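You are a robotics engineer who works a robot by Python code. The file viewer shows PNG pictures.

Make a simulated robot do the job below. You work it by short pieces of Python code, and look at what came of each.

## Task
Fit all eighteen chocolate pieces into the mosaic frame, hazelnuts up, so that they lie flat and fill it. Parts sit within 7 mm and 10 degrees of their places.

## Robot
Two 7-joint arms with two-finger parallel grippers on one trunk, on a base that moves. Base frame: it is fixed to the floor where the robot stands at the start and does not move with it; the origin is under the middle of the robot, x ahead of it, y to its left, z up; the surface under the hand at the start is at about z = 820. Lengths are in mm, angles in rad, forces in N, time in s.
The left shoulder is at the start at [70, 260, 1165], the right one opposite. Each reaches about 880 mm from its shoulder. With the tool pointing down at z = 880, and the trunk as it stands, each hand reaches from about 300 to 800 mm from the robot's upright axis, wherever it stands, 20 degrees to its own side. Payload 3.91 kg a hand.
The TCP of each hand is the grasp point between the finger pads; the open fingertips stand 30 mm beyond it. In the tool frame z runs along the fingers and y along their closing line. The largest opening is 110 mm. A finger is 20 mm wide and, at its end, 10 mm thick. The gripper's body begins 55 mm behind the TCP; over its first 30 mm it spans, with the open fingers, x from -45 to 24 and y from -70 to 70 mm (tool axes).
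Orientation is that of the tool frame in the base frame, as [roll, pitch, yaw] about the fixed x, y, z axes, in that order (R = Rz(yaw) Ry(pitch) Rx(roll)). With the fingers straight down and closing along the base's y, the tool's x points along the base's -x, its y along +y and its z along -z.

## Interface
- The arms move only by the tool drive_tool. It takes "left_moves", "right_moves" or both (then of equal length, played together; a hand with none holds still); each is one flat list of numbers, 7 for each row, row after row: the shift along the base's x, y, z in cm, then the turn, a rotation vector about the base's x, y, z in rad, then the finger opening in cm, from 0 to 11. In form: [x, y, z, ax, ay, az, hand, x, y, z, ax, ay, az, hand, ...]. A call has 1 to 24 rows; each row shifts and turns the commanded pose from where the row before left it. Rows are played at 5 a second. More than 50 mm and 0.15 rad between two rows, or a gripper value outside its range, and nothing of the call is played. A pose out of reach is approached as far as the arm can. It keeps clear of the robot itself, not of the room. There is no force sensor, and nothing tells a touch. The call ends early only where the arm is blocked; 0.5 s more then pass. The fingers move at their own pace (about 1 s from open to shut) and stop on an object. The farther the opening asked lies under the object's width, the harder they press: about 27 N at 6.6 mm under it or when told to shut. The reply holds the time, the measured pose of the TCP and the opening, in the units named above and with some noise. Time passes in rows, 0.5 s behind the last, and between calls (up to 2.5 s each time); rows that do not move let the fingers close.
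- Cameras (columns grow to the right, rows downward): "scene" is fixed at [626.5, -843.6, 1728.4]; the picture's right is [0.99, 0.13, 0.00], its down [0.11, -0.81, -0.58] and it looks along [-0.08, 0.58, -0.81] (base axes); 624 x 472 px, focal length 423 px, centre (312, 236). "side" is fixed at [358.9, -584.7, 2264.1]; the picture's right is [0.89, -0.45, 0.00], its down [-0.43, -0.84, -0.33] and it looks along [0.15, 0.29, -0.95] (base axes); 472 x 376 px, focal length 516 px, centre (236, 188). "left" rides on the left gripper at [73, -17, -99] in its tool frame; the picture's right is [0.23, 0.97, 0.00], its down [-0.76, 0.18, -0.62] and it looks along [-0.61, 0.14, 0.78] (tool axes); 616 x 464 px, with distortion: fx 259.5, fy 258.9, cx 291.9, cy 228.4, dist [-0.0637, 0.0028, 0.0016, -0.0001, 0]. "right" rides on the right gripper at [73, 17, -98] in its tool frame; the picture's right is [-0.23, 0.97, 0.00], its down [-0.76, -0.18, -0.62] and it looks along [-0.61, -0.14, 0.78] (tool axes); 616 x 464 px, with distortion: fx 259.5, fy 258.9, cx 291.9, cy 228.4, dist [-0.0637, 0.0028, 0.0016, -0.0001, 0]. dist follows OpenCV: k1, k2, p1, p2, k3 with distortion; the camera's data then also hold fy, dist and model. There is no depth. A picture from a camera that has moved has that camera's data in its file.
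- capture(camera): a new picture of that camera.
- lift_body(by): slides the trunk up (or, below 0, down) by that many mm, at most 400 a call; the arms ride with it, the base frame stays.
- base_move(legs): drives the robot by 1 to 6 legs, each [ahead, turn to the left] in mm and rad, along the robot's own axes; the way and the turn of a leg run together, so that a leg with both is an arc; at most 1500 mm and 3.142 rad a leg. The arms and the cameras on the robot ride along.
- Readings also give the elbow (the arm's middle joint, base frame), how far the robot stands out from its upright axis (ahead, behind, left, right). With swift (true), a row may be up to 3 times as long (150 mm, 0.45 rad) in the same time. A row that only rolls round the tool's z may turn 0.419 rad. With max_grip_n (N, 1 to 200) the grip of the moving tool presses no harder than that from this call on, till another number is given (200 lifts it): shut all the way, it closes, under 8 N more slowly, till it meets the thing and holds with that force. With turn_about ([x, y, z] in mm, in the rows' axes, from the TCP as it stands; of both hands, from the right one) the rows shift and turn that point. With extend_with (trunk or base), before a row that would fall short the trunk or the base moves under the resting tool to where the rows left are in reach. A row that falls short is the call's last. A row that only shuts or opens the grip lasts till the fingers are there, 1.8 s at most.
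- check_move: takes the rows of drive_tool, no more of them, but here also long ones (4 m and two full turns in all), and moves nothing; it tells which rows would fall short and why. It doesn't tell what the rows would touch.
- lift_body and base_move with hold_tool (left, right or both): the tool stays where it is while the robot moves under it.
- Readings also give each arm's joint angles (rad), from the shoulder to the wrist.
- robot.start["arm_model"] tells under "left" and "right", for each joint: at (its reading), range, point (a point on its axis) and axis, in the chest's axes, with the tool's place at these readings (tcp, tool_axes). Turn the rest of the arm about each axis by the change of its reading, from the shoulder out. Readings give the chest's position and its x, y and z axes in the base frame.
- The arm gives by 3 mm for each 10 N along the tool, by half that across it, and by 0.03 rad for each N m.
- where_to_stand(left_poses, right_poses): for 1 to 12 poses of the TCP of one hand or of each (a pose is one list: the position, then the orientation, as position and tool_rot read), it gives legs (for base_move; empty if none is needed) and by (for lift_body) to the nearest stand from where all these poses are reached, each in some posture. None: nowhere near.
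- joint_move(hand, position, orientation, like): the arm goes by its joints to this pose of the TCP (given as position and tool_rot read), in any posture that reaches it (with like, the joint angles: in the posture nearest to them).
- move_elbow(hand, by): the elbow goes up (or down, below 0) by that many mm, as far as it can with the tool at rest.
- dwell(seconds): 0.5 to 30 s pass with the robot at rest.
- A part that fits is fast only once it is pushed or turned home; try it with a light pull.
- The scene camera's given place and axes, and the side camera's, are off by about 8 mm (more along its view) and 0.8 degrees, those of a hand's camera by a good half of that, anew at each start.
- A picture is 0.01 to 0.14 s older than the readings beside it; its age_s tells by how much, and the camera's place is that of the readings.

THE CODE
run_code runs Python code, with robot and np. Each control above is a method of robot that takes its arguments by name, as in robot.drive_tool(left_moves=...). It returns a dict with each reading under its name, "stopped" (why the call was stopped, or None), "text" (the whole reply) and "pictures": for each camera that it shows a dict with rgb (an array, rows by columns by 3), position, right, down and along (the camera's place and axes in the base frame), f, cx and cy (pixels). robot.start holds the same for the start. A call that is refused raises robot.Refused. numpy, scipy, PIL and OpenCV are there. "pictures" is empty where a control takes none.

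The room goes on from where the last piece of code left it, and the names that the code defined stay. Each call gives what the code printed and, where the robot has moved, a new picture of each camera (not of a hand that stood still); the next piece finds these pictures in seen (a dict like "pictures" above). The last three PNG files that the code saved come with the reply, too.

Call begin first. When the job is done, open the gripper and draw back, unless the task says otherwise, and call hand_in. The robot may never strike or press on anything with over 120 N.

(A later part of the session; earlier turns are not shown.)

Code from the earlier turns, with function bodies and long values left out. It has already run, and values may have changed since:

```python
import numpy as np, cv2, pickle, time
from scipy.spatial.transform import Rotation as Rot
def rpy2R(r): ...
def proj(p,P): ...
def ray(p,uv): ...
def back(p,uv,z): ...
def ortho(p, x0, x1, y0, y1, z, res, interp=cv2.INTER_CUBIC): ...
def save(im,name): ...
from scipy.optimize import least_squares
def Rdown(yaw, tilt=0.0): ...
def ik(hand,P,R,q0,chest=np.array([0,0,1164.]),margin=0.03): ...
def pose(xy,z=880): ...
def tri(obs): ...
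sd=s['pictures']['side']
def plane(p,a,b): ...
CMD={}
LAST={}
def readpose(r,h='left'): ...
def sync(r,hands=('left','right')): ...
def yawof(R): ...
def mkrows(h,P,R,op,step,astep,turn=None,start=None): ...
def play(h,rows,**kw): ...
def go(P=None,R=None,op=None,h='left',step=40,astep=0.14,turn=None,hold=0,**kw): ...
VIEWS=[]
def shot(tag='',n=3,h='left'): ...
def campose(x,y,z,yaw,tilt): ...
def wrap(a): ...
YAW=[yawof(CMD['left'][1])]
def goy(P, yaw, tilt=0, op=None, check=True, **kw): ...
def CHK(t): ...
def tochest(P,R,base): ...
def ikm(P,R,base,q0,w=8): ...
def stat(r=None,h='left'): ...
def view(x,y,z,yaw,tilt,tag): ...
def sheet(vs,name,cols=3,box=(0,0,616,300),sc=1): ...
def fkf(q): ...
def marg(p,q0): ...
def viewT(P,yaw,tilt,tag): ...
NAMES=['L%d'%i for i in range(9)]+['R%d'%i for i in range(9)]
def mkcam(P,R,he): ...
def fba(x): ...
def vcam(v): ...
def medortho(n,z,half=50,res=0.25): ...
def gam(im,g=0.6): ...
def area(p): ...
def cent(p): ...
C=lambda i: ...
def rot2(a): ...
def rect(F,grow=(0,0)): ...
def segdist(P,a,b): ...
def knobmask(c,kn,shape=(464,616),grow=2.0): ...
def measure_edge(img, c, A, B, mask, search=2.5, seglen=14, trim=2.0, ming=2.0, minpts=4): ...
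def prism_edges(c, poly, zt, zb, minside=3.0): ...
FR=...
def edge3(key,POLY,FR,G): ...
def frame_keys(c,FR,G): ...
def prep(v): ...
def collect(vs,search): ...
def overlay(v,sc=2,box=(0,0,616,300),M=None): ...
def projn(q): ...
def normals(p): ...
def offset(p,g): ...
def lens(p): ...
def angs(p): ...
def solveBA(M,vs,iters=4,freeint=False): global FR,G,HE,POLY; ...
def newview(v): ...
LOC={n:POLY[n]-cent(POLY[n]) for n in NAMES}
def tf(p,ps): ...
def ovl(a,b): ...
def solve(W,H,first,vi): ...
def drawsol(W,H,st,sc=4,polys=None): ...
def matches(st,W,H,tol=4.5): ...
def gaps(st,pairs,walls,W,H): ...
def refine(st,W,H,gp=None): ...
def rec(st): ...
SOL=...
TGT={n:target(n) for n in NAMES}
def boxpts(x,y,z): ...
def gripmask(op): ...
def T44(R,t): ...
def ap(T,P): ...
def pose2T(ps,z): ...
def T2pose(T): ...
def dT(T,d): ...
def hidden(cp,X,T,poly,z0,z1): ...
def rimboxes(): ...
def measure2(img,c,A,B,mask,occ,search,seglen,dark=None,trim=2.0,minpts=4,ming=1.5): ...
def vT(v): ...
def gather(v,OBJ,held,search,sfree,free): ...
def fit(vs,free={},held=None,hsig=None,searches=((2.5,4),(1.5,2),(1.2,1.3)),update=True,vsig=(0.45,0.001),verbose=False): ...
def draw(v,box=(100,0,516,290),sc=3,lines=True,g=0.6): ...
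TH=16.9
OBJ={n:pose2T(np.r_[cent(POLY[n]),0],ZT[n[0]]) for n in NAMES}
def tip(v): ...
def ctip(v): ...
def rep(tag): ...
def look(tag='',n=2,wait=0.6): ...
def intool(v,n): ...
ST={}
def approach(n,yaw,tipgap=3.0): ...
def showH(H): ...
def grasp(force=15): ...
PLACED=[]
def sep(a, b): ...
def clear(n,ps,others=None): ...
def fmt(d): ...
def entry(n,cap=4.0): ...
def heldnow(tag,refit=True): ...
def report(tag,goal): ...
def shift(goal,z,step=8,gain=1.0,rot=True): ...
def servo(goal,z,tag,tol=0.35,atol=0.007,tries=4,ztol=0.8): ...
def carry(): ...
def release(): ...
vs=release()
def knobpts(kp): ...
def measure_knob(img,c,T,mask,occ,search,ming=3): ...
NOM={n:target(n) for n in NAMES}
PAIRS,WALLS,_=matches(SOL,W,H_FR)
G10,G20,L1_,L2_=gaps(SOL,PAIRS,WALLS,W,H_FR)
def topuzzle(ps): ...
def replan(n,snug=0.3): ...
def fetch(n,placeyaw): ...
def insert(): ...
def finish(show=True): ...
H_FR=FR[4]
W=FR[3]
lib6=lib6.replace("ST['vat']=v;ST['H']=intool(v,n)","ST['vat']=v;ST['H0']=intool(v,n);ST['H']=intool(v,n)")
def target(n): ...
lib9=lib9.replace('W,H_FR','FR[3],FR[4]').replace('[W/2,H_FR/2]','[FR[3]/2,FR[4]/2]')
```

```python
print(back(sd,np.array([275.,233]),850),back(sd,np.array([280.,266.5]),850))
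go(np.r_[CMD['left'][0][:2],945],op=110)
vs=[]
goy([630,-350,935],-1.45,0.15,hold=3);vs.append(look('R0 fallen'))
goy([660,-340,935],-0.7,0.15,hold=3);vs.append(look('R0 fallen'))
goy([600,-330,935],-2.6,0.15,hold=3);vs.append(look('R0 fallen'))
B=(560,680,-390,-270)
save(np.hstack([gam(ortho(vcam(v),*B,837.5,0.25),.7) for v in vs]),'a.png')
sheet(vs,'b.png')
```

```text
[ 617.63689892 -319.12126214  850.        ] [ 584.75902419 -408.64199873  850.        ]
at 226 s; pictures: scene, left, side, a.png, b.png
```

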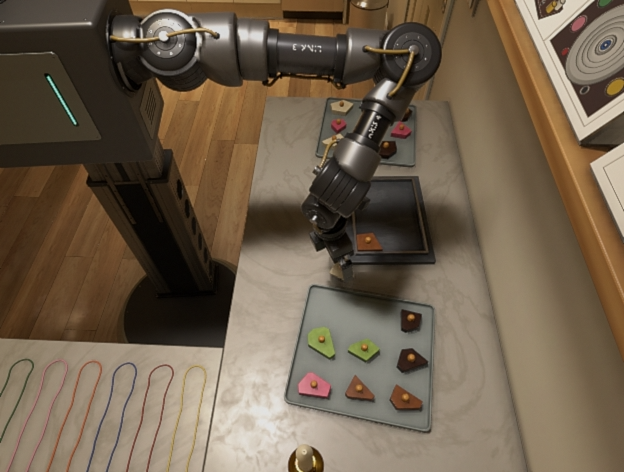

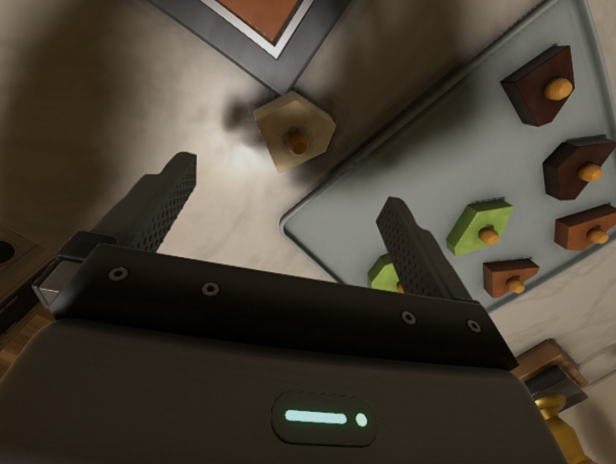

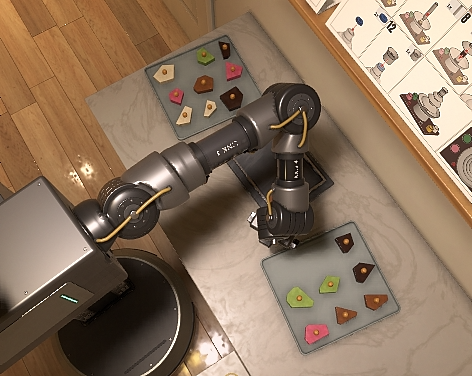

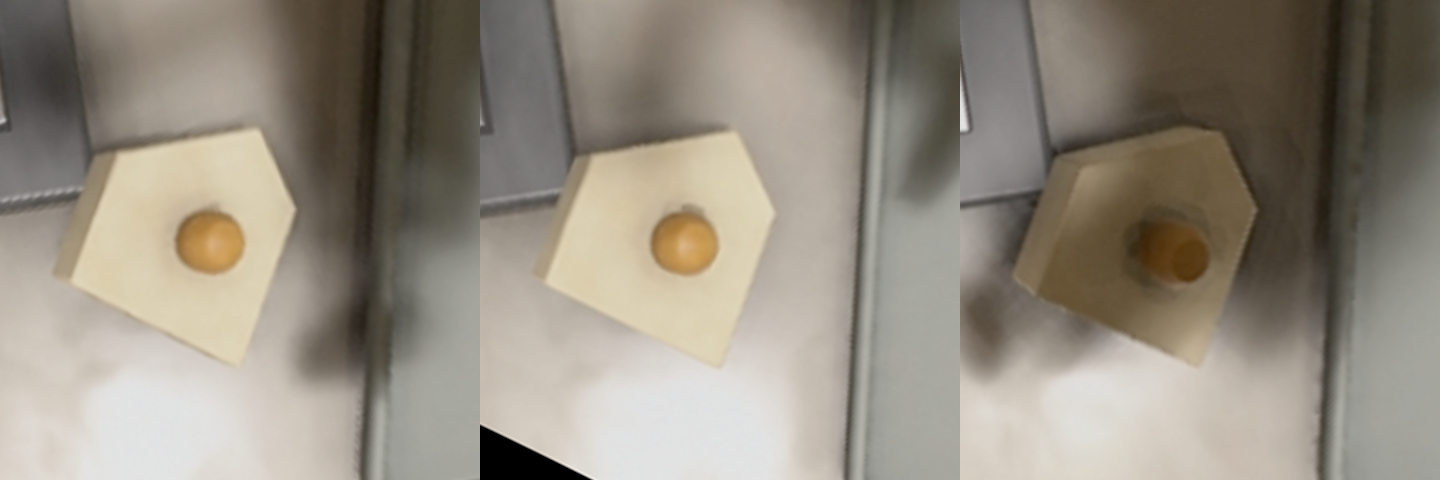

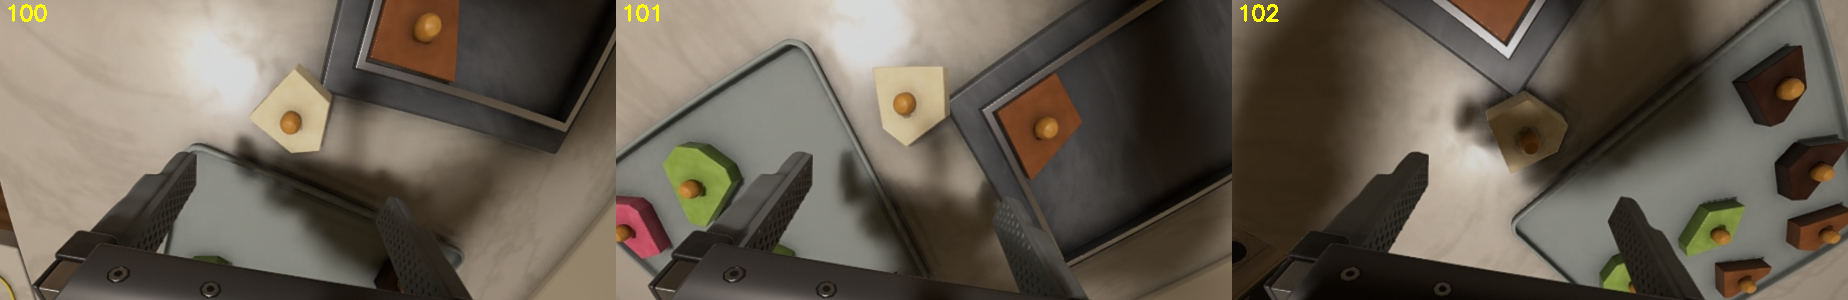

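```python
pp=[[(117,153),(259,127),(297,209),(241,366),(72,280)],[(111,156),(256,129),(296,213),(241,368),(66,282)],[(121,166),(259,130),(297,208),(242,366),(76,295)]]
OBJ.pop('R0')
for v in vs: o=fit([v],{'R3':[.5,.5,.01,1e-4,1e-4,.01]},update=False);print(o['x'].round(3).tolist(),o['q'])
V=[]
for k in range(5):
    V.append(tri([(vcam(v),proj(vcam(v),np.array([680-p[k][1]*.25,-270-p[k][0]*.25,837.5]))) for v,p in zip(vs,pp)]))
V=np.array(V)[::-1];print(V.round(1))
best=None
for sft in range(5):
    A=np.c_[np.roll(LOC['R0'],sft,0),np.full(5,TH)];R,e=Rot.align_vectors(V-V.mean(0),A-A.mean(0))
    if best is None or e<best[0]: best=(e,T44(R.as_matrix(),V.mean(0)-R.apply(A.mean(0))))
print(best[0]);OBJ['R0']=best[1]
for i in range(2): o=fit(vs,{'R0':[2,2,2,.06,.06,.05]})
T=OBJ['R0'];print(T.round(3),o['q'],o['sd'][-1].round(3));print('tilt deg',np.degrees(np.arccos(T[2,2])),'yaw',T2pose(T))
print(ap(T,np.c_[LOC['R0'],np.zeros(5)]).round(1))
save(np.hstack([draw(v,(220,40,370,190),4) for v in vs]),'a.png')
```

```text
[[-0.067, -0.047, -0.856, -0.001, 0.001, -0.001], [-0.227, -0.089, 0.0, -0.0, -0.0, -0.007]] {'F': (37, 0.28), 'R1': (1, 0.77), 'R3': (32, 0.37), 'R6': (2, 0.28)}
[[0.279, -0.002, 0.595, -0.001, 0.0, -0.0], [-0.186, 0.004, 0.0, 0.0, -0.0, -0.005]] {'F': (42, 0.28), 'R1': (30, 0.24), 'R3': (31, 0.19), 'R4': (1, 0.34)}
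[[0.044, 0.268, 0.001, -0.0, 0.001, -0.002], [-0.141, 0.101, 0.0, -0.0, -0.0, -0.002]] {'F': (16, 0.37), 'R1': (3, 0.79), 'R3': (7, 0.08), 'R4': (27, 0.38), 'R6': (30, 0.3), 'R7': (25, 0.3)}
[[ 609.3 -288.9  855.2]
 [ 588.3 -330.4  837.1]
 [ 627.6 -344.6  835.3]
 [ 647.3 -333.9  841.3]
 [ 638.7 -299.2  853.2]]
1.0257925827463616
[[   0.543   -0.832   -0.111  621.33 ]
 [   0.765    0.545   -0.342 -312.396]
 [   0.345    0.101    0.933  828.654]
 [   0.       0.       0.       1.   ]] {'F': (98, 0.3), 'R0': (94, 0.33), 'R1': (35, 0.34), 'R3': (69, 0.39), 'R4': (28, 0.39), 'R6': (32, 0.3), 'R7': (24, 0.33)} [0.133 0.109 0.323 0.006 0.007 0.004]
tilt deg 21.081346822162907 yaw [ 621.33036367 -312.39595854    0.97275841]
[[ 589.5 -324.2  820.5]
 [ 629.6 -338.4  820.1]
 [ 648.9 -328.   826.2]
 [ 640.7 -293.6  837.9]
 [ 611.2 -282.5  838.4]]
at 226 s; pictures: a.png
```

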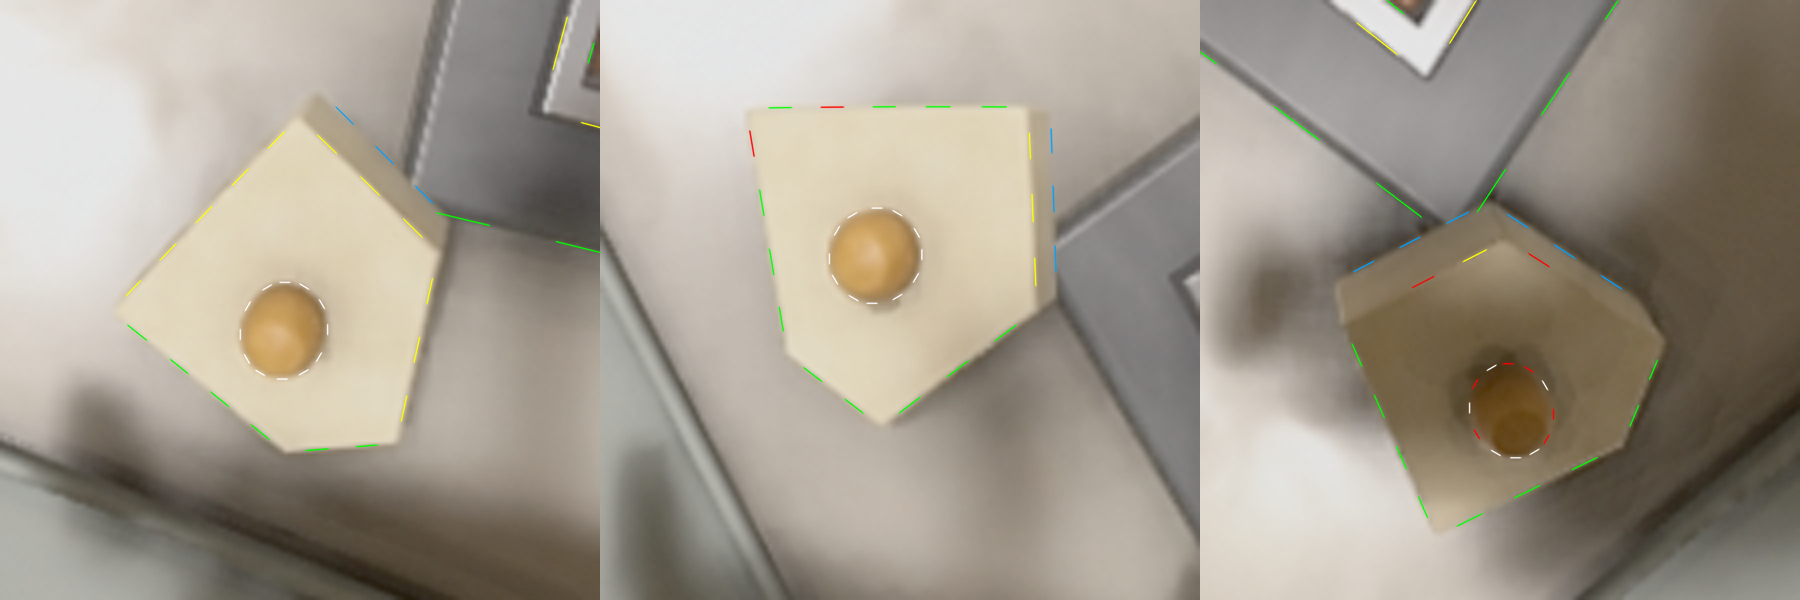

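```python
n='R0';ST.clear();ST['n']=n;T=OBJ[n]
nz=T[:3,2];Rt=Rot.from_rotvec(np.cross([0,0,1],nz)/np.linalg.norm(np.cross([0,0,1],nz))*np.arccos(nz[2])).as_matrix()
Rg=Rt@Rdown(-1.92);foot=ap(T,np.array([0,0,TH]))
goy(foot+nz*90,-1.92,0.37,op=32)
go(foot+nz*58,Rg,step=10);stat()
v=look('pre R0');o=fit([v],{n:[.3,.3,.3,.005,.005,.005]});p=ap(intool(v,n),np.array([0,0,TH]));print(p,o['q'])
go(CMD['left'][0]+v['eR']@(p-[0,0.4,32.3]),step=6)
for k in range(3):
    v=look('at R0');o=fit([v],{n:[.2,.2,.2,.004,.004,.005]});print(showH(intool(v,n)),o['q']);e=ap(intool(v,n),np.array([0,0,TH]))-[0,0.4,32.0]
    if abs(e[0])<1 and abs(e[1])<.6 and abs(e[2])<.6: break
    if k<2: go(CMD['left'][0]+v['eR']@e)
ST['vat']=v;ST['H0']=intool(v,n);ST['H']=intool(v,n)
save(draw(v,(200,80,400,270),5),'a.png')
```

```text
P [ 612.2 -340.7  898.5] err [-0.8 -2.7 -0. ] aerr [ 0.0016 -0.0024 -0.0007] op 35.3 q [ 1.1   1.33 -1.82  1.97 -1.34 -0.33  1.69] elb [683.4, -268.0, 1279.7] cz 1343.2
[ 1.83691668 -0.00838235 58.36617948] {'F': (24, 0.3), 'R0': (28, 0.19), 'R3': (20, 0.54), 'R6': (27, 0.43), 'R7': (2, 0.23)}
foot [ 0.29  0.17 31.46] tilt [0.007 0.002] {'F': (30, 0.4), 'R0': (27, 0.3), 'R3': (25, 0.57), 'R6': (25, 0.34)}
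at 232 s; pictures: scene, left, side, a.png
```

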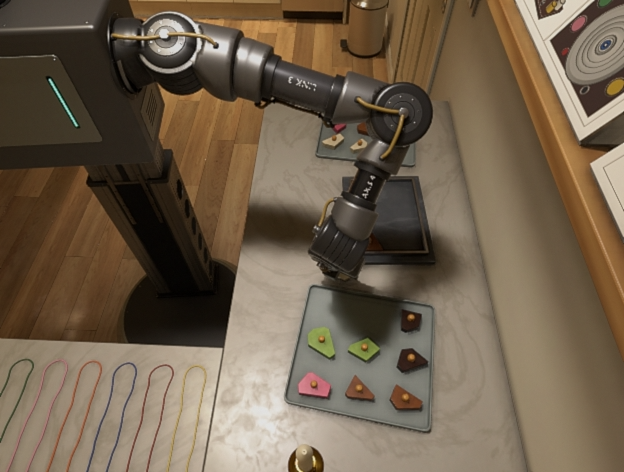

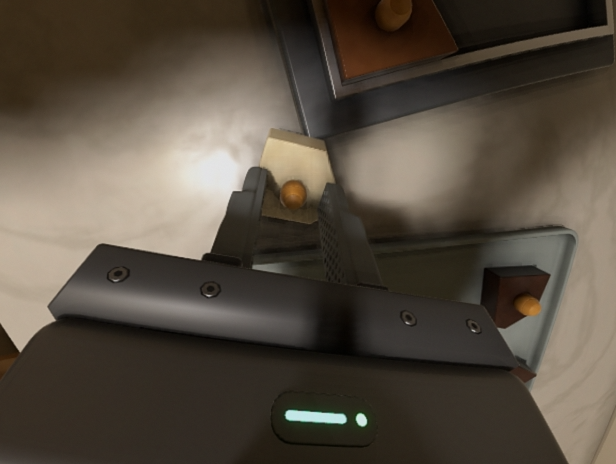

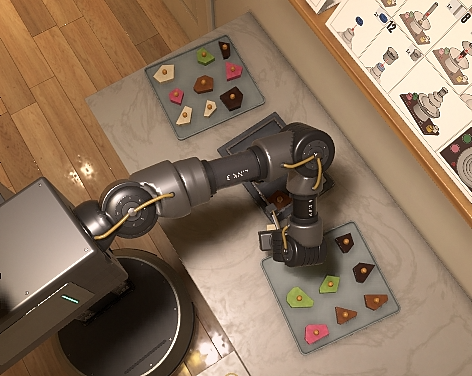

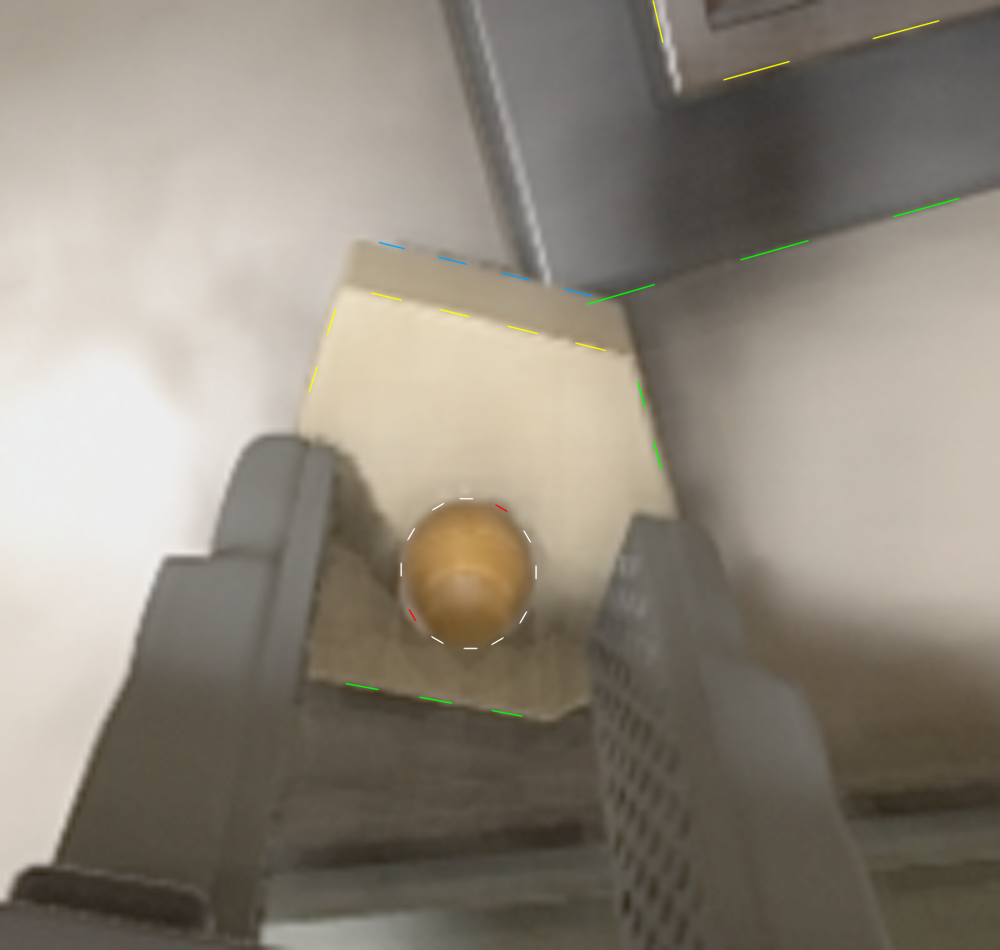

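```python
v=grasp(15)
def holdchk(tag):
    v=look(tag);o=fit([v],held=(ST['n'],ST['H']),hsig=[1,1,1,.03,.03,.05]);print(tag,'op',v['op'],'dH',o['x'][-1].round(3),o['q'].get(ST['n']),'q',v['q'].round(2),'z',(vT(v)@ST['H'])[2,3].round(1));return v
go(CMD['left'][0]+[0,-5,12],step=6)
goy([640,-333,905],-1.92,0,step=10,astep=0.06);holdchk('level')
goy([770,-328,905],-1.92,0,step=15);holdchk('over strip')
goy([770,-328,872.5],-1.92,0,step=8);holdchk('low')
for k in range(2):
    goy([810,-325,872.5],-3.4,0,step=30,astep=0.12);holdchk('turn a')
    goy([720,-330,872.5],-1.0,0,step=30,astep=0.12);holdchk('turn b')
LAST['r']=robot.dwell(seconds=20);v=holdchk('dwell')
save(draw(v,(200,80,400,270),4),'a.png')
```

```text
shut: op 14.1 foot [-0.05  0.46 31.35] tilt [0.012 0.001] (21, 0.15)
lifted: op 14.1 foot [-0.03  0.51 31.27] tilt [ 0.016 -0.004] (21, 0.2) sd [0.223 0.312 0.407 0.016 0.007 0.007] bottom z 841.1
level op 14.1 dH [ 0.105  0.18  -0.339 -0.003 -0.016  0.009] (17, 0.18) q [ 1.03  1.64 -1.79  2.02 -0.85 -0.27  1.28] z 856.7
over strip op 14.1 dH [ 0.024 -0.962  0.194 -0.003 -0.01   0.009] (16, 0.14) q [ 1.    1.62 -1.72  1.54 -0.86  0.04  0.95] z 857.6
low op 14.1 dH [ 0.13   0.137  0.107 -0.002 -0.004  0.011] (17, 0.15) q [ 0.94  1.56 -1.77  1.48 -0.75  0.05  0.96] z 824.5
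turn a op 14.1 dH [ 0.008 -0.95   0.169  0.    -0.006  0.011] (20, 0.2) q [ 0.91  1.51 -1.73  1.28 -0.77  0.18 -0.61] z 824.1
turn b op 14.1 dH [ 1.59  -0.287 -0.308 -0.01   0.06   0.005] (20, 0.34) q [ 0.78  1.58 -1.62  1.68 -0.74 -0.08  2.  ] z 825.0
turn a op 14.1 dH [ 0.556 -1.14   2.455  0.003 -0.008  0.032] (20, 0.31) q [ 0.74  1.51 -1.53  1.28 -0.79  0.17 -0.63] z 824.7
turn b op 14.1 dH [ 0.654 -0.368  1.998 -0.01   0.002  0.021] (20, 0.24) q [ 0.61  1.59 -1.45  1.68 -0.73 -0.07  2.  ] z 824.6
dwell op 14.1 dH [ 0.674 -0.391  1.953 -0.01   0.002  0.021] (20, 0.26) q [ 0.61  1.59 -1.45  1.68 -0.73 -0.07  2.  ] z 824.6
at 283 s; pictures: scene, left, side, a.png
```

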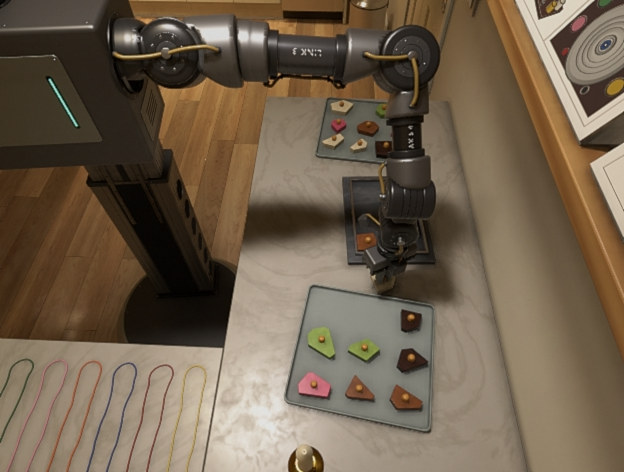

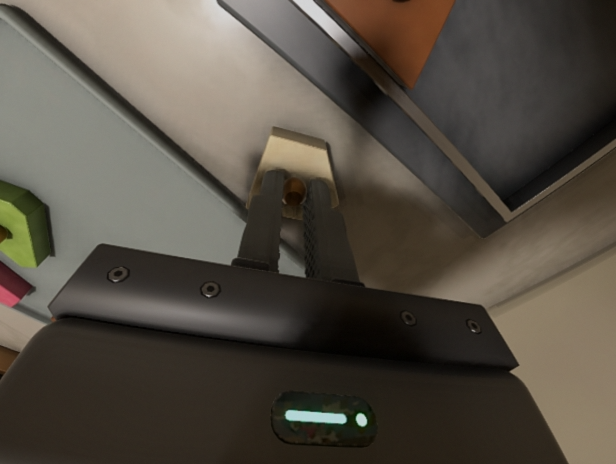

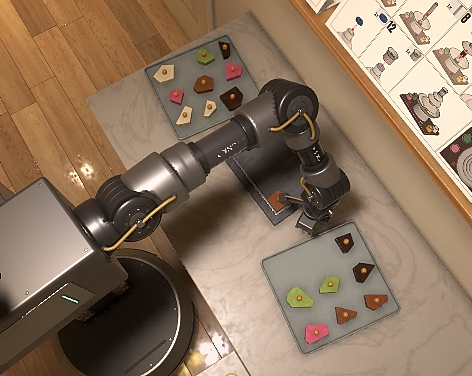

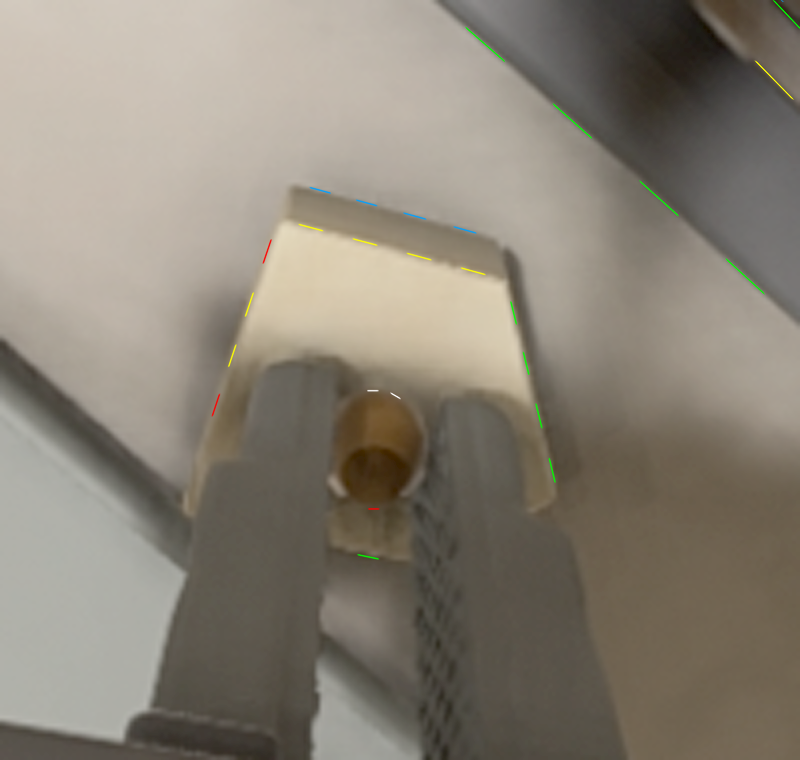

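```python
L=VIEWS[-10:]
ims=[]
for v in L:
    im=draw(v,(240,115,355,235),3,lines=False)
    for y in range(0,360,30): cv2.line(im,(0,y),(8,y),(255,0,0),1)
    cv2.putText(im,v['tag'],(10,18),0,0.6,(255,0,0),2);ims.append(im)
save(np.vstack([np.hstack(ims[:5]),np.hstack(ims[5:])]),'a.png')
# finger edges along the picture row 200 and 230
for v in L:
    g=v['f32'].mean(2);out=[]
    for row,x0,x1 in ((240,236,250),(245,274,284),(245,300,310),(255,348,360)):
        pr=g[row-3:row+4,x0-2:x1+3].mean(0);d=np.abs(np.gradient(pr))[2:-2];i=np.clip(d.argmax(),1,len(d)-2);out.append(round(float(x0+i+0.5*(d[i-1]-d[i+1])/(d[i-1]-2*d[i]+d[i+1])),2))
    print(v['tag'],out,v['tP'],(v['tP']-v['cP']).round(1))
```

```text
shut R0 [240.62, 279.16, 304.68, 353.77] [ 615.  -329.5  873.5] [-1.2 -2.2 -1.4]
lift R0 [240.65, 280.08, 304.7, 353.2] [ 614.3 -329.   886.2] [-1.9 -1.7 -0.7]
level [240.75, 278.98, 303.66, 352.84] [ 639.2 -336.5  904.8] [-0.8 -3.5 -0.2]
over strip [240.76, 278.95, 301.51, 352.87] [ 768.1 -330.5  905.6] [-1.9 -2.5  0.6]
low [240.3, 278.95, 303.66, 352.83] [ 768.3 -329.7  873. ] [-1.7 -1.7  0.5]
turn a [240.78, 279.0, 303.65, 357.45] [ 808.5 -327.9  872.6] [-1.5 -2.9  0.1]
turn b [240.76, 278.69, 303.93, 352.91] [ 718.9 -331.1  872.9] [-1.1 -1.1  0.4]
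turn a [240.79, 278.97, 303.65, 357.76] [ 807.8 -327.8  873.4] [-2.2 -2.8  0.9]
turn b [240.76, 278.55, 303.79, 352.92] [ 718.3 -330.9  872.9] [-1.7 -0.9  0.4]
dwell [240.75, 278.55, 303.76, 352.91] [ 718.4 -330.8  872.9] [-1.6 -0.8  0.4]
at 283 s; pictures: a.png
```

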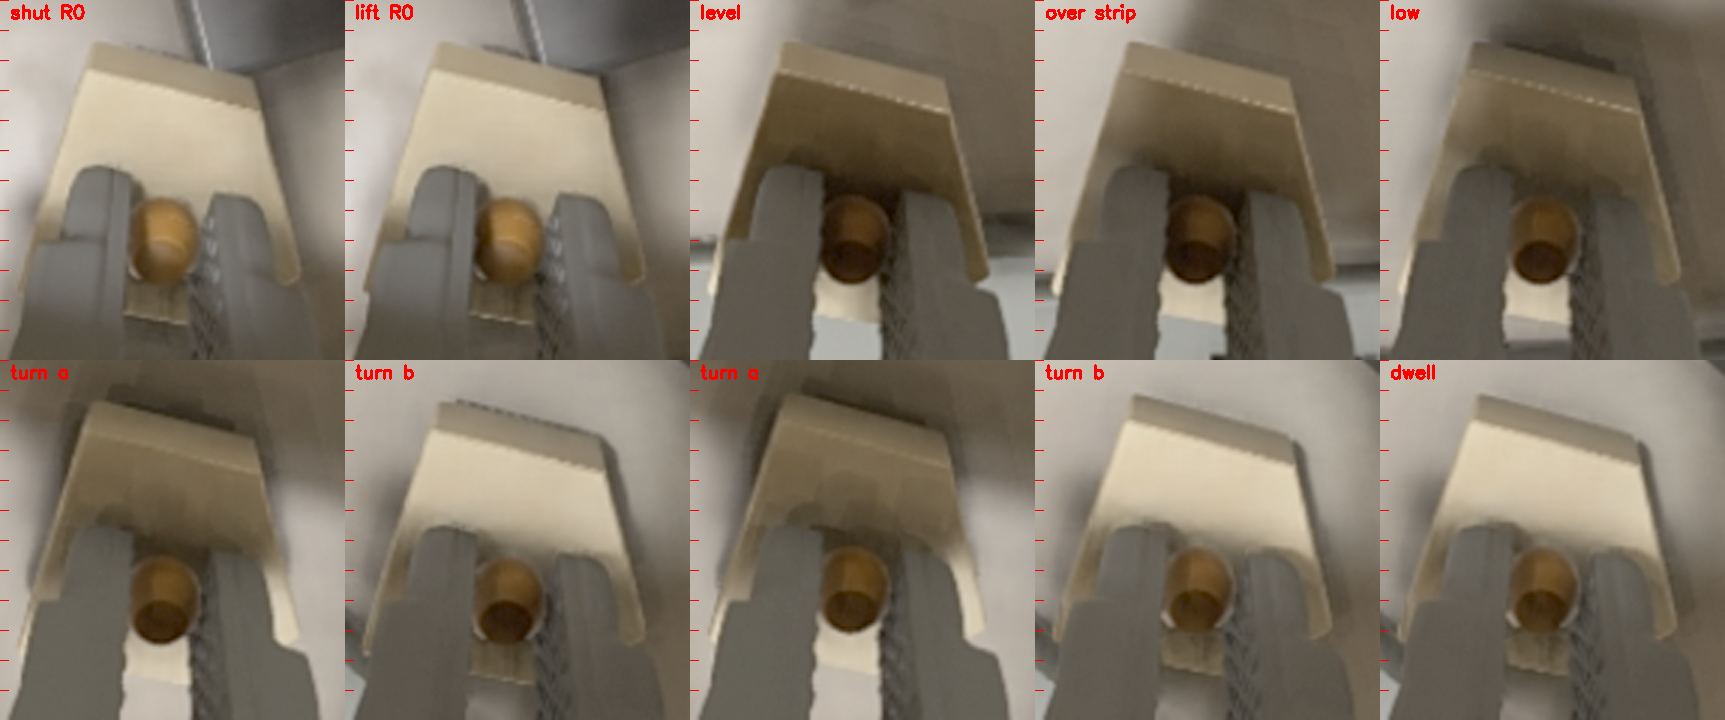

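```python
def refit_held(v,H,n,wide=True):
    best=None
    for dz in ((0,2,4,6) if wide else (0,)):
        Hh=H.copy();Hh[2,3]+=dz;o=fit([v],held=(n,Hh),hsig=[1,.5,1.2,.02,.04,.05])
        if n not in o['q']: continue
        Tw=vT(v)@o['held'][1];c=vcam(v)
        sc=sum(np.exp(-0.5*(((proj(c,ap(Tw,m[2]))-m[3])@m[4])/0.4)**2)*min(m[5],8)/8 for m in v['M'] if m[0]==n)
        if best is None or sc>best[0]: best=(sc,o['held'][1])
    return best
def holdchk(tag):
    v=look(tag);sc,Hn=refit_held(v,ST['H'],ST['n']);k=np.array([0,0,TH+7])
    print('%-10s op'%tag,v['op'],'nut shift',(ap(Hn,k)-ap(ST['H'],k)).round(2),'rot',Rot.from_matrix(Hn[:3,:3]@ST['H'][:3,:3].T).as_rotvec().round(3),'score %.0f'%sc,'q',v['q'].round(2),'z',(vT(v)@Hn)[2,3].round(1));ST['Hn']=Hn;return v
for v in VIEWS[-8:]:
    sc,Hn=refit_held(v,ST['H'],'R0');k=np.array([0,0,TH+7]);print(v['tag'],(ap(Hn,k)-ap(ST['H'],k)).round(2),round(sc),(vT(v)@Hn)[2,3].round(1))
def regrip(force):
    n=ST['n'];v=holdchk('before');T=vT(v)@ST['Hn']
    go(CMD['left'][0]+[0,0,820.0-T[2,3]],step=3);go(op=26,hold=4)
    OBJ[n]=pose2T(T2pose(T),820.3)
    for k in range(3):
        v=look('at '+n);o=fit([v],{n:[1,1,.01,1e-4,1e-4,.03]});e=ap(intool(v,n),np.array([0,0,TH]))-[0,0.4,31.8]
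        if abs(e[0])<1 and abs(e[1])<.6 and abs(e[2])<.6: break
        if k<2: go(CMD['left'][0]+v['eR']@e)
    ST['H']=intool(v,n);ST['H0']=ST['H'].copy()
    play('left',[np.r_[0,0,0,0,0,0,0.]],max_grip_n=force);LAST['r']=robot.dwell(seconds=1)
    go(CMD['left'][0]+[0,0,6.5],step=4);v=holdchk('gripped');ST['H']=ST['Hn'];ST['vlift']=v;print(showH(ST['H']))
regrip(200);z=CMD['left'][0][2]
for k in range(3):
    goy([810,-325,z],-3.4,0,step=30,astep=0.12);holdchk('turn a')
    goy([720,-330,z],-1.0,0,step=30,astep=0.12);holdchk('turn b')
```

```text
level [ 0.51 -0.   -0.2 ] 17 857.2
over strip [-0.83 -0.38  3.39] 14 854.3
low [0.23 0.11 0.09] 15 824.5
turn a [ 0.02 -0.9   0.48] 16 823.7
turn b [ 0.16 -0.52 -0.34] 14 825.4
turn a [ 0.34 -0.8   3.65] 16 821.1
turn b [ 0.12 -0.35  3.4 ] 16 821.2
dwell [ 0.27 -0.43  2.96] 16 821.7
before     op 14.1 nut shift [ 0.27 -0.43  2.99] rot [-0.01   0.003  0.019] score 16 q [ 0.61  1.59 -1.45  1.68 -0.73 -0.07  2.  ] z 821.6
gripped    op 13.7 nut shift [ 0.59  0.1  -1.15] rot [-0.004 -0.011 -0.01 ] score 16 q [ 0.61  1.59 -1.45  1.69 -0.74 -0.07  2.  ] z 828.3
foot [ 0.51  0.09 31.11] tilt [ 0.012 -0.005]
turn a     op 13.7 nut shift [ 0.25 -0.51  0.35] rot [-0.006 -0.018  0.004] score 14 q [ 0.59  1.52 -1.36  1.29 -0.81  0.15 -0.64] z 828.1
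turn b     op 13.7 nut shift [ 0.22 -0.27 -0.25] rot [-0.006  0.061  0.007] score 14 q [ 0.48  1.6  -1.32  1.69 -0.73 -0.07  2.  ] z 829.1
turn a     op 13.7 nut shift [ 0.22 -0.48  0.37] rot [-0.005 -0.016  0.004] score 15 q [ 0.48  1.52 -1.24  1.29 -0.82  0.14 -0.64] z 826.7
turn b     op 13.7 nut shift [ 0.12 -0.22  0.05] rot [-0.005  0.059  0.005] score 14 q [ 0.36  1.59 -1.2   1.68 -0.74 -0.07  2.  ] z 827.6
turn a     op 13.7 nut shift [-1.64 -0.43  3.99] rot [-0.007 -0.017 -0.003] score 15 q [ 0.39  1.51 -1.13  1.28 -0.84  0.14 -0.65] z 823.6
turn b     op 13.7 nut shift [-1.97 -0.76  2.45] rot [-0.013 -0.005  0.023] score 12 q [ 0.28  1.59 -1.11  1.69 -0.74 -0.07  2.01] z 825.4
at 322 s; pictures: scene, left, side
```

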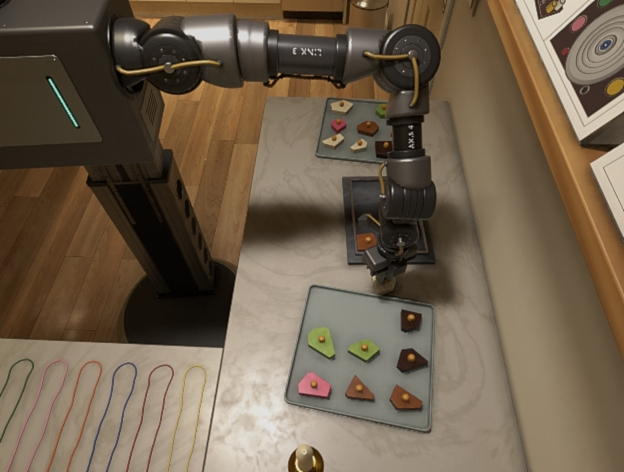

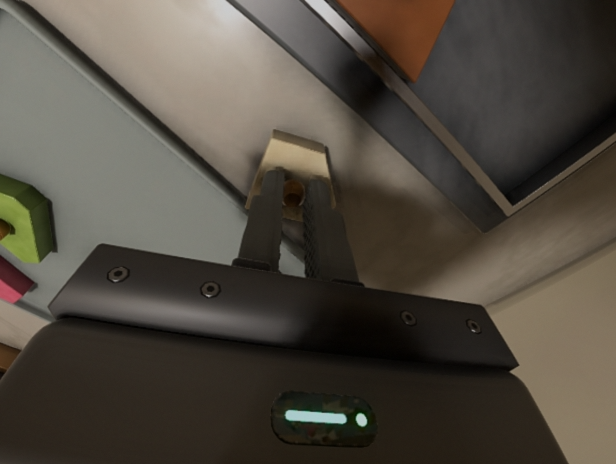

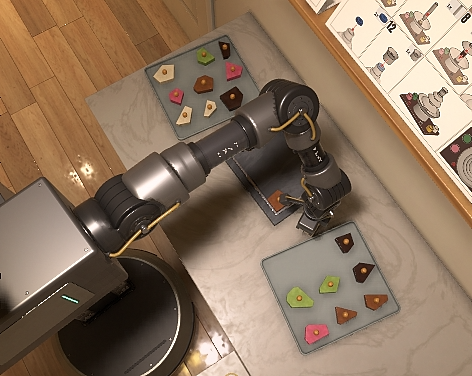

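```python
def crops(L,name,cols=4,box=(240,115,355,235),sc=4):
    ims=[]
    for v in L:
        im=draw(v,box,sc,lines=False)
        for y in range(0,im.shape[0],40):
            for x in range(0,im.shape[1],40): cv2.circle(im,(x,y),1,(0,255,255),-1)
        cv2.putText(im,v['tag'],(10,18),0,0.6,(255,0,0),2);ims.append(im)
    while len(ims)%cols: ims.append(ims[0]*0)
    save(np.vstack([np.hstack(ims[i:i+cols]) for i in range(0,len(ims),cols)]),name)
crops(VIEWS[-8:],'a.png')
```

```text
at 322 s; pictures: a.png
```

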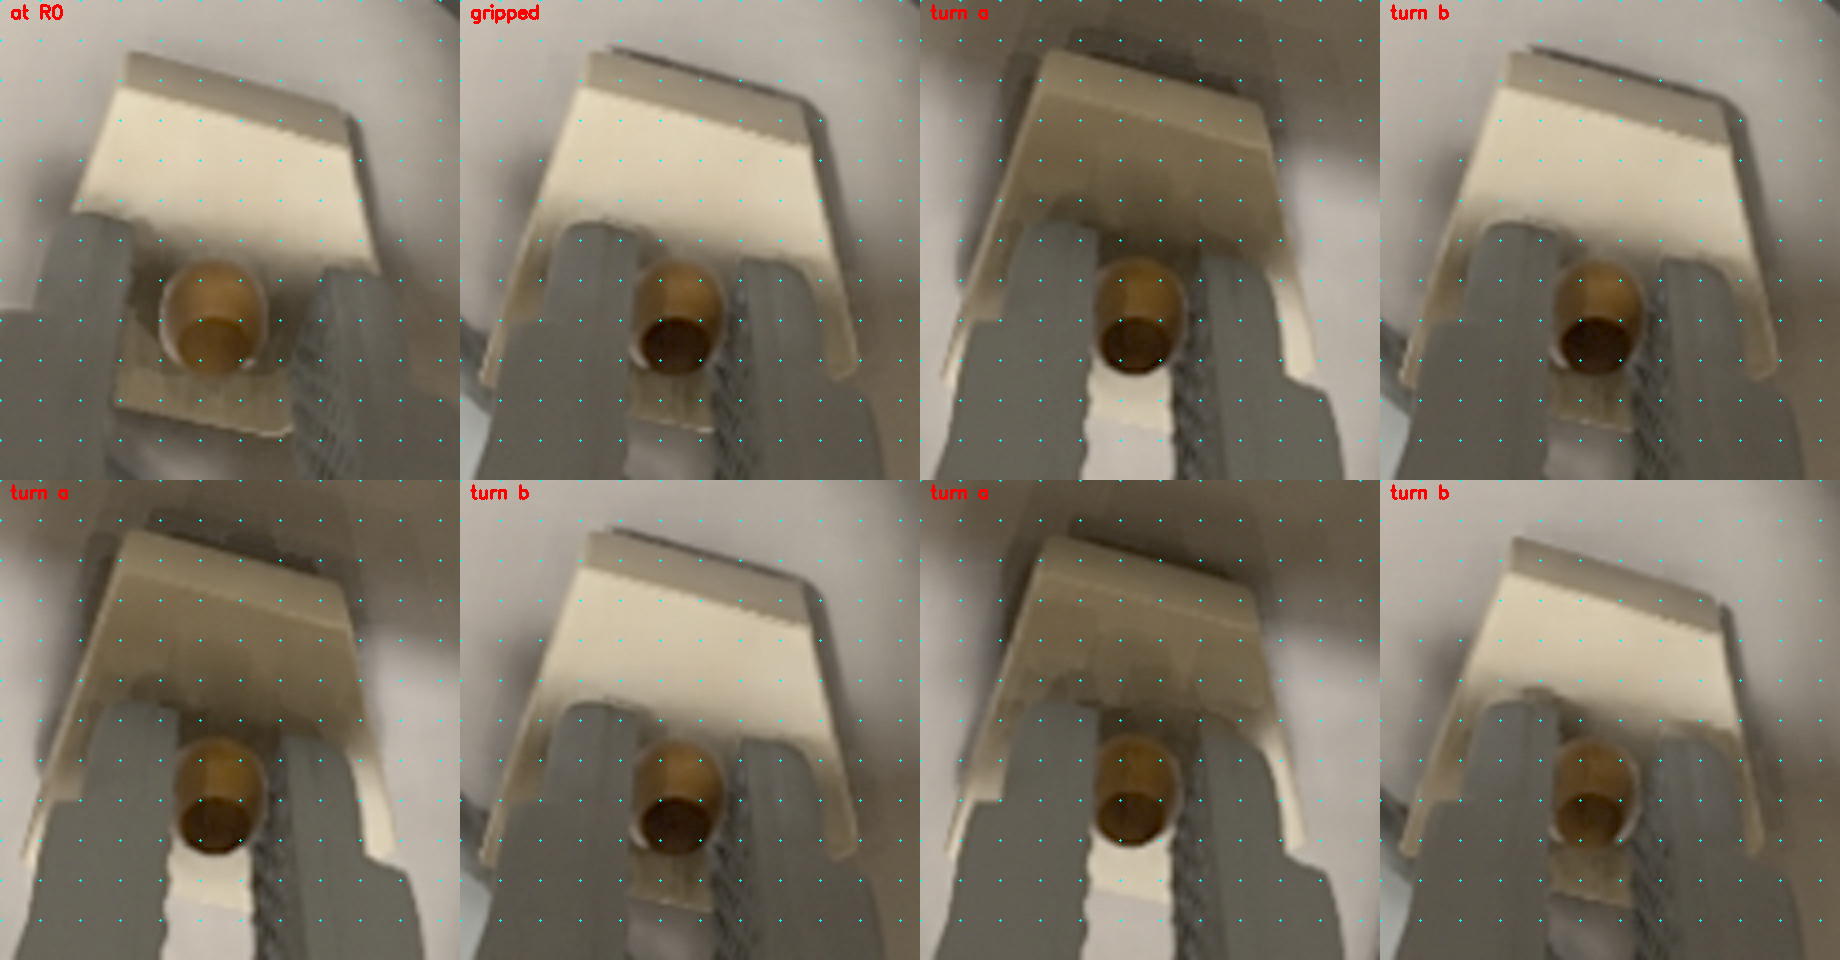

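```python
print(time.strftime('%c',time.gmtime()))
def refit_held(v,H,n,wide=True):
    best=None
    for dx,dz in (((0,0),(0,3),(-2,3),(0,6),(-2,6),(-4,6)) if wide else ((0,0),)):
        Hh=H.copy();Hh[2,3]+=dz;Hh[0,3]+=dx;o=fit([v],held=(n,Hh),hsig=[1,.4,1.2,.003,.004,.03],searches=((2.5,3),(1.2,1.3)))
        if o is None or n not in o['q']: continue
        Tw=vT(v)@o['held'][1];c=vcam(v)
        sc=sum(np.exp(-0.5*(((proj(c,ap(Tw,m[2]))-m[3])@m[4])/0.5)**2)*min(m[5],8)/8 for m in v['M'] if m[0]==n)
        if best is None or sc>best[0]: best=(sc,o['held'][1])
    return best
v=holdchk('now')
def regrip(force,lift=6.5,depth=32.0,xoff=0.):
    n=ST['n'];v=look('before');sc,Hn=refit_held(v,ST['H'],n);T=vT(v)@Hn
    go(op=26,hold=4)
    OBJ[n]=pose2T(T2pose(T),820.3)
    for k in range(4):
        v=look('at '+n);o=fit([v],{n:[2,2,.01,1e-4,1e-4,.03]},searches=((2.5,5),(1.5,3),(1.2,1.3)));e=ap(intool(v,n),np.array([0,0,TH]))-[xoff,0.4,depth]
        if abs(e[0])<1 and abs(e[1])<.6 and abs(e[2])<.6: break
        if k<3: go(CMD['left'][0]+v['eR']@e)
    ST['H']=intool(v,n);ST['H0']=ST['H'].copy()
    play('left',[np.r_[0,0,0,0,0,0,0.]],max_grip_n=force);LAST['r']=robot.dwell(seconds=1.5)
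    go(CMD['left'][0]+[0,0,lift],step=4);v=look('gripped');ST['vlift']=v;print('regripped',showH(ST['H']),v['op'])
go(CMD['left'][0]+[0,0,-1.0]);regrip(15);z=CMD['left'][0][2]
LOG=[]
def stepmove(P,yaw,k=2,step=30,astep=0.12):
    cur=YAW[0];rows=mkrows('left',P,Rdown(yaw),0,step,astep,yaw-cur)
    for i in range(0,len(rows),k):
        r=play('left',rows[i:i+k]);p=r['pictures'].get('left') or robot.capture(camera='left')['pictures']['left']
        LOG.append(dict(t=r['clock'],op=r['left_opening'],rgb=p['rgb'],P=np.array(r['left_position']),cP=CMD['left'][0].copy(),q=r['left_joint angles'],yaw=yawof(rpy2R(r['left_tool_rot']))))
    YAW[0]=yaw
t0=time.time();L=[ST['vlift']]
for k in range(3):
    stepmove([810,-325,z],-3.4);L.append(holdchk('turn a'))
    stepmove([720,-330,z],-1.0);L.append(holdchk('turn b'))
print(time.time()-t0)
for l in LOG[:22]: print(l['t'],l['op'],(l['P']-l['cP']).round(1),round(l['yaw'],2))
print([l['op'] for l in LOG]);crops(L,'a.png')
```

```text
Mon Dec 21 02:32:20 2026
now        op 13.7 nut shift [-3.3  -0.14  6.29] rot [-0.    0.    0.03] score 14 q [ 0.28  1.59 -1.11  1.69 -0.74 -0.07  2.01] z 821.5
regripped foot [-0.7   0.87 31.97] tilt [-0.001  0.001] 13.9
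turn a     op 13.9 nut shift [ 0.29 -0.63 -0.47] rot [-0.001 -0.003 -0.004] score 10 q [ 0.31  1.51 -1.05  1.29 -0.84  0.14 -0.65] z 827.7
!! None err 6.54578707430373 0.007155750982532466
clock: 348.3
left_position: [715.9, -335.1, 875.7]
left_tool_rot: [3.138, 0.003, 2.147]
left_opening: 13.9
left_joint angles: [0.204, 1.59, -1.049, 1.696, -0.728, -0.079, 2.019]
left_elbow: [682.6, -184.0, 1317.3]
right_position: [-197.9, -759.0, 1270.3]
right_tool_rot: [3.141, -0.003, 1.776]
right_opening: 110.1
right_joint angles: [2.361, 0.752, -2.079, 1.906, -1.463, 0.546, 2.608]
right_elbow: [-389.7, -610.3, 1531.1]
left joints allow a turn about the tool's z of: [4.887, -0.873]
trunk travel left (down, up): [-844.0, 96.0]
robot x, y, heading: [38.4, -228.1, -1.363]
stands out: [527.0, 284.0, 700.0, 578.0]
chest position: [41.3, -225.5, 1332.5]
chest axes: [[0.2046, -0.9788, -0.0002], [0.9788, 0.2046, -0.0001], [0.0001, -0.0002, 1.0]]
Traceback (most recent call last):
  File "code53", line 35, in <module>
    stepmove([720,-330,z],-1.0);L.append(holdchk('turn b'))
    ~~~~~~~~^^^^^^^^^^^^^^^^^^^
  File "code53", line 29, in stepmove
    r=play('left',rows[i:i+k]);p=r['pictures'].get('left') or robot.capture(camera='left')['pictures']['left']
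RuntimeError: move fell short
at 348 s; pictures: scene, side
```

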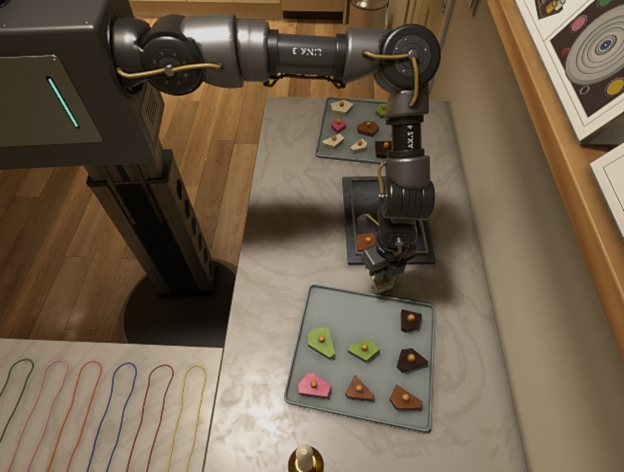

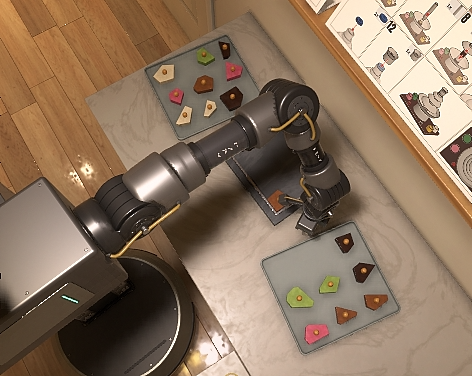

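```python
for l in LOG: print(l['t'],l['op'],(l['P']-l['cP']).round(1),round(l['yaw'],2))
YAW[0]=yawof(CMD['left'][1]);LOG=[]
def stepmove(P,yaw,k=2,step=30,astep=0.12):
    while True:
        cur=YAW[0]+wrap(yawof(CMD['left'][1])-YAW[0]);YAW[0]=cur;rows=mkrows('left',P,Rdown(yaw),0,step,astep,yaw-cur)
        r=play('left',rows[:k]);p=robot.capture(camera='left')['pictures']['left']
        LOG.append(dict(t=r['clock'],op=r['left_opening'],rgb=p['rgb'],P=np.array(r['left_position']),cP=CMD['left'][0].copy(),q=r['left_joint angles'],yaw=yawof(rpy2R(r['left_tool_rot']))))
        if np.linalg.norm(LOG[-1]['P']-CMD['left'][0])>3: CMD['left'][0]=LOG[-1]['P'].copy()
        if len(rows)<=k: break
    YAW[0]=yaw
L=[holdchk('start')]
for k in range(4):
    stepmove([810,-325,z],-3.4,k=4);L.append(holdchk('turn a'))
    stepmove([720,-330,z],-1.0,k=4);L.append(holdchk('turn b'))
print([l['op'] for l in LOG]);crops(L,'a.png',cols=5,sc=3)
```

```text
331.8 13.9 [-0.6 -2.9  0.8] -1.24
332.6 13.9 [-2.4 -3.2 -1. ] -1.48
333.3 13.9 [-2.6 -3.3  0.5] -1.72
334.0 13.9 [-2.8 -4.5  1. ] -1.96
334.8 13.9 [-1.8 -2.9 -0.5] -2.2
335.6 13.9 [-2.9 -3.7 -0.4] -2.44
336.5 13.9 [-2.1 -3.7  0.8] -2.68
337.5 13.9 [-2.9 -3.4 -0.1] -2.92
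338.5 13.9 [-3.7 -3.4 -0.2] 3.12
339.3 13.9 [-3.9 -2.9  0.3] 2.89
340.8 13.9 [-0.9 -4.  -0.1] 3.12
341.7 13.9 [-2.7 -3.9 -0.6] -2.92
342.4 13.9 [-3.3 -4.  -0.5] -2.68
343.2 13.9 [-2.1 -4.4  0.1] -2.44
344.1 13.9 [-1.5 -3.9 -1.3] -2.2
344.9 13.9 [-1.  -4.3 -0.9] -1.96
345.7 13.9 [-0.8 -5.2  0.9] -1.72
346.8 13.9 [-1.7 -4.5  0.6] -1.48
347.5 13.9 [-2.6 -4.1  0.7] -1.24
start      op 13.9 nut shift [-0.11 -0.25  0.51] rot [-0.    -0.    -0.013] score 14 q [ 0.2   1.59 -1.05  1.7  -0.72 -0.08  2.02] z 826.9
turn a     op 13.9 nut shift [ 0.67 -0.73 -1.11] rot [-0.001 -0.003 -0.027] score 12 q [ 0.25  1.51 -0.99  1.26 -0.84  0.14 -0.68] z 827.1
turn b     op 13.9 nut shift [-0.03 -0.31  0.33] rot [-0.001 -0.    -0.014] score 14 q [ 0.15  1.6  -1.    1.69 -0.72 -0.06  2.  ] z 827.0
turn a     op 13.9 nut shift [ 0.66 -0.72 -1.09] rot [-0.001 -0.003 -0.027] score 12 q [ 0.21  1.51 -0.94  1.28 -0.85  0.13 -0.67] z 827.7
turn b     op 13.9 nut shift [-0.07 -0.29  0.45] rot [-0.001 -0.    -0.015] score 14 q [ 0.1   1.6  -0.96  1.69 -0.72 -0.06  2.01] z 826.3
turn a     op 13.9 nut shift [ 0.63 -0.72 -1.05] rot [-0.001 -0.002 -0.027] score 12 q [ 0.18  1.51 -0.9   1.28 -0.86  0.13 -0.68] z 828.5
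turn b     op 13.9 nut shift [-0.1  -0.24  0.51] rot [-0.    -0.    -0.015] score 14 q [ 0.06  1.6  -0.93  1.69 -0.71 -0.06  2.  ] z 826.7
turn a     op 13.9 nut shift [ 0.69 -0.73 -1.1 ] rot [-0.001 -0.003 -0.027] score 12 q [ 0.14  1.5  -0.87  1.27 -0.86  0.13 -0.68] z 827.9
turn b     op 13.9 nut shift [-0.01 -0.31  0.34] rot [-0.001 -0.    -0.014] score 14 q [ 0.03  1.6  -0.9   1.68 -0.7  -0.04  2.  ] z 827.5
[13.9, 13.9, 13.9, 13.9, 13.9, 13.9, 13.9, 13.9, 13.9, 13.9, 13.9, 13.9, 13.9, 13.9, 13.9, 13.9, 13.9, 13.9, 13.9, 13.9, 13.9, 13.9, 13.9, 13.9, 13.9, 13.9, 13.9, 13.9, 13.9, 13.9, 13.9, 13.9, 13.9, 13.9, 13.9, 13.9, 13.9, 13.9, 13.9, 13.9, 13.9, 13.9, 13.9, 13.9]
at 408 s; pictures: scene, left, side, a.png
```

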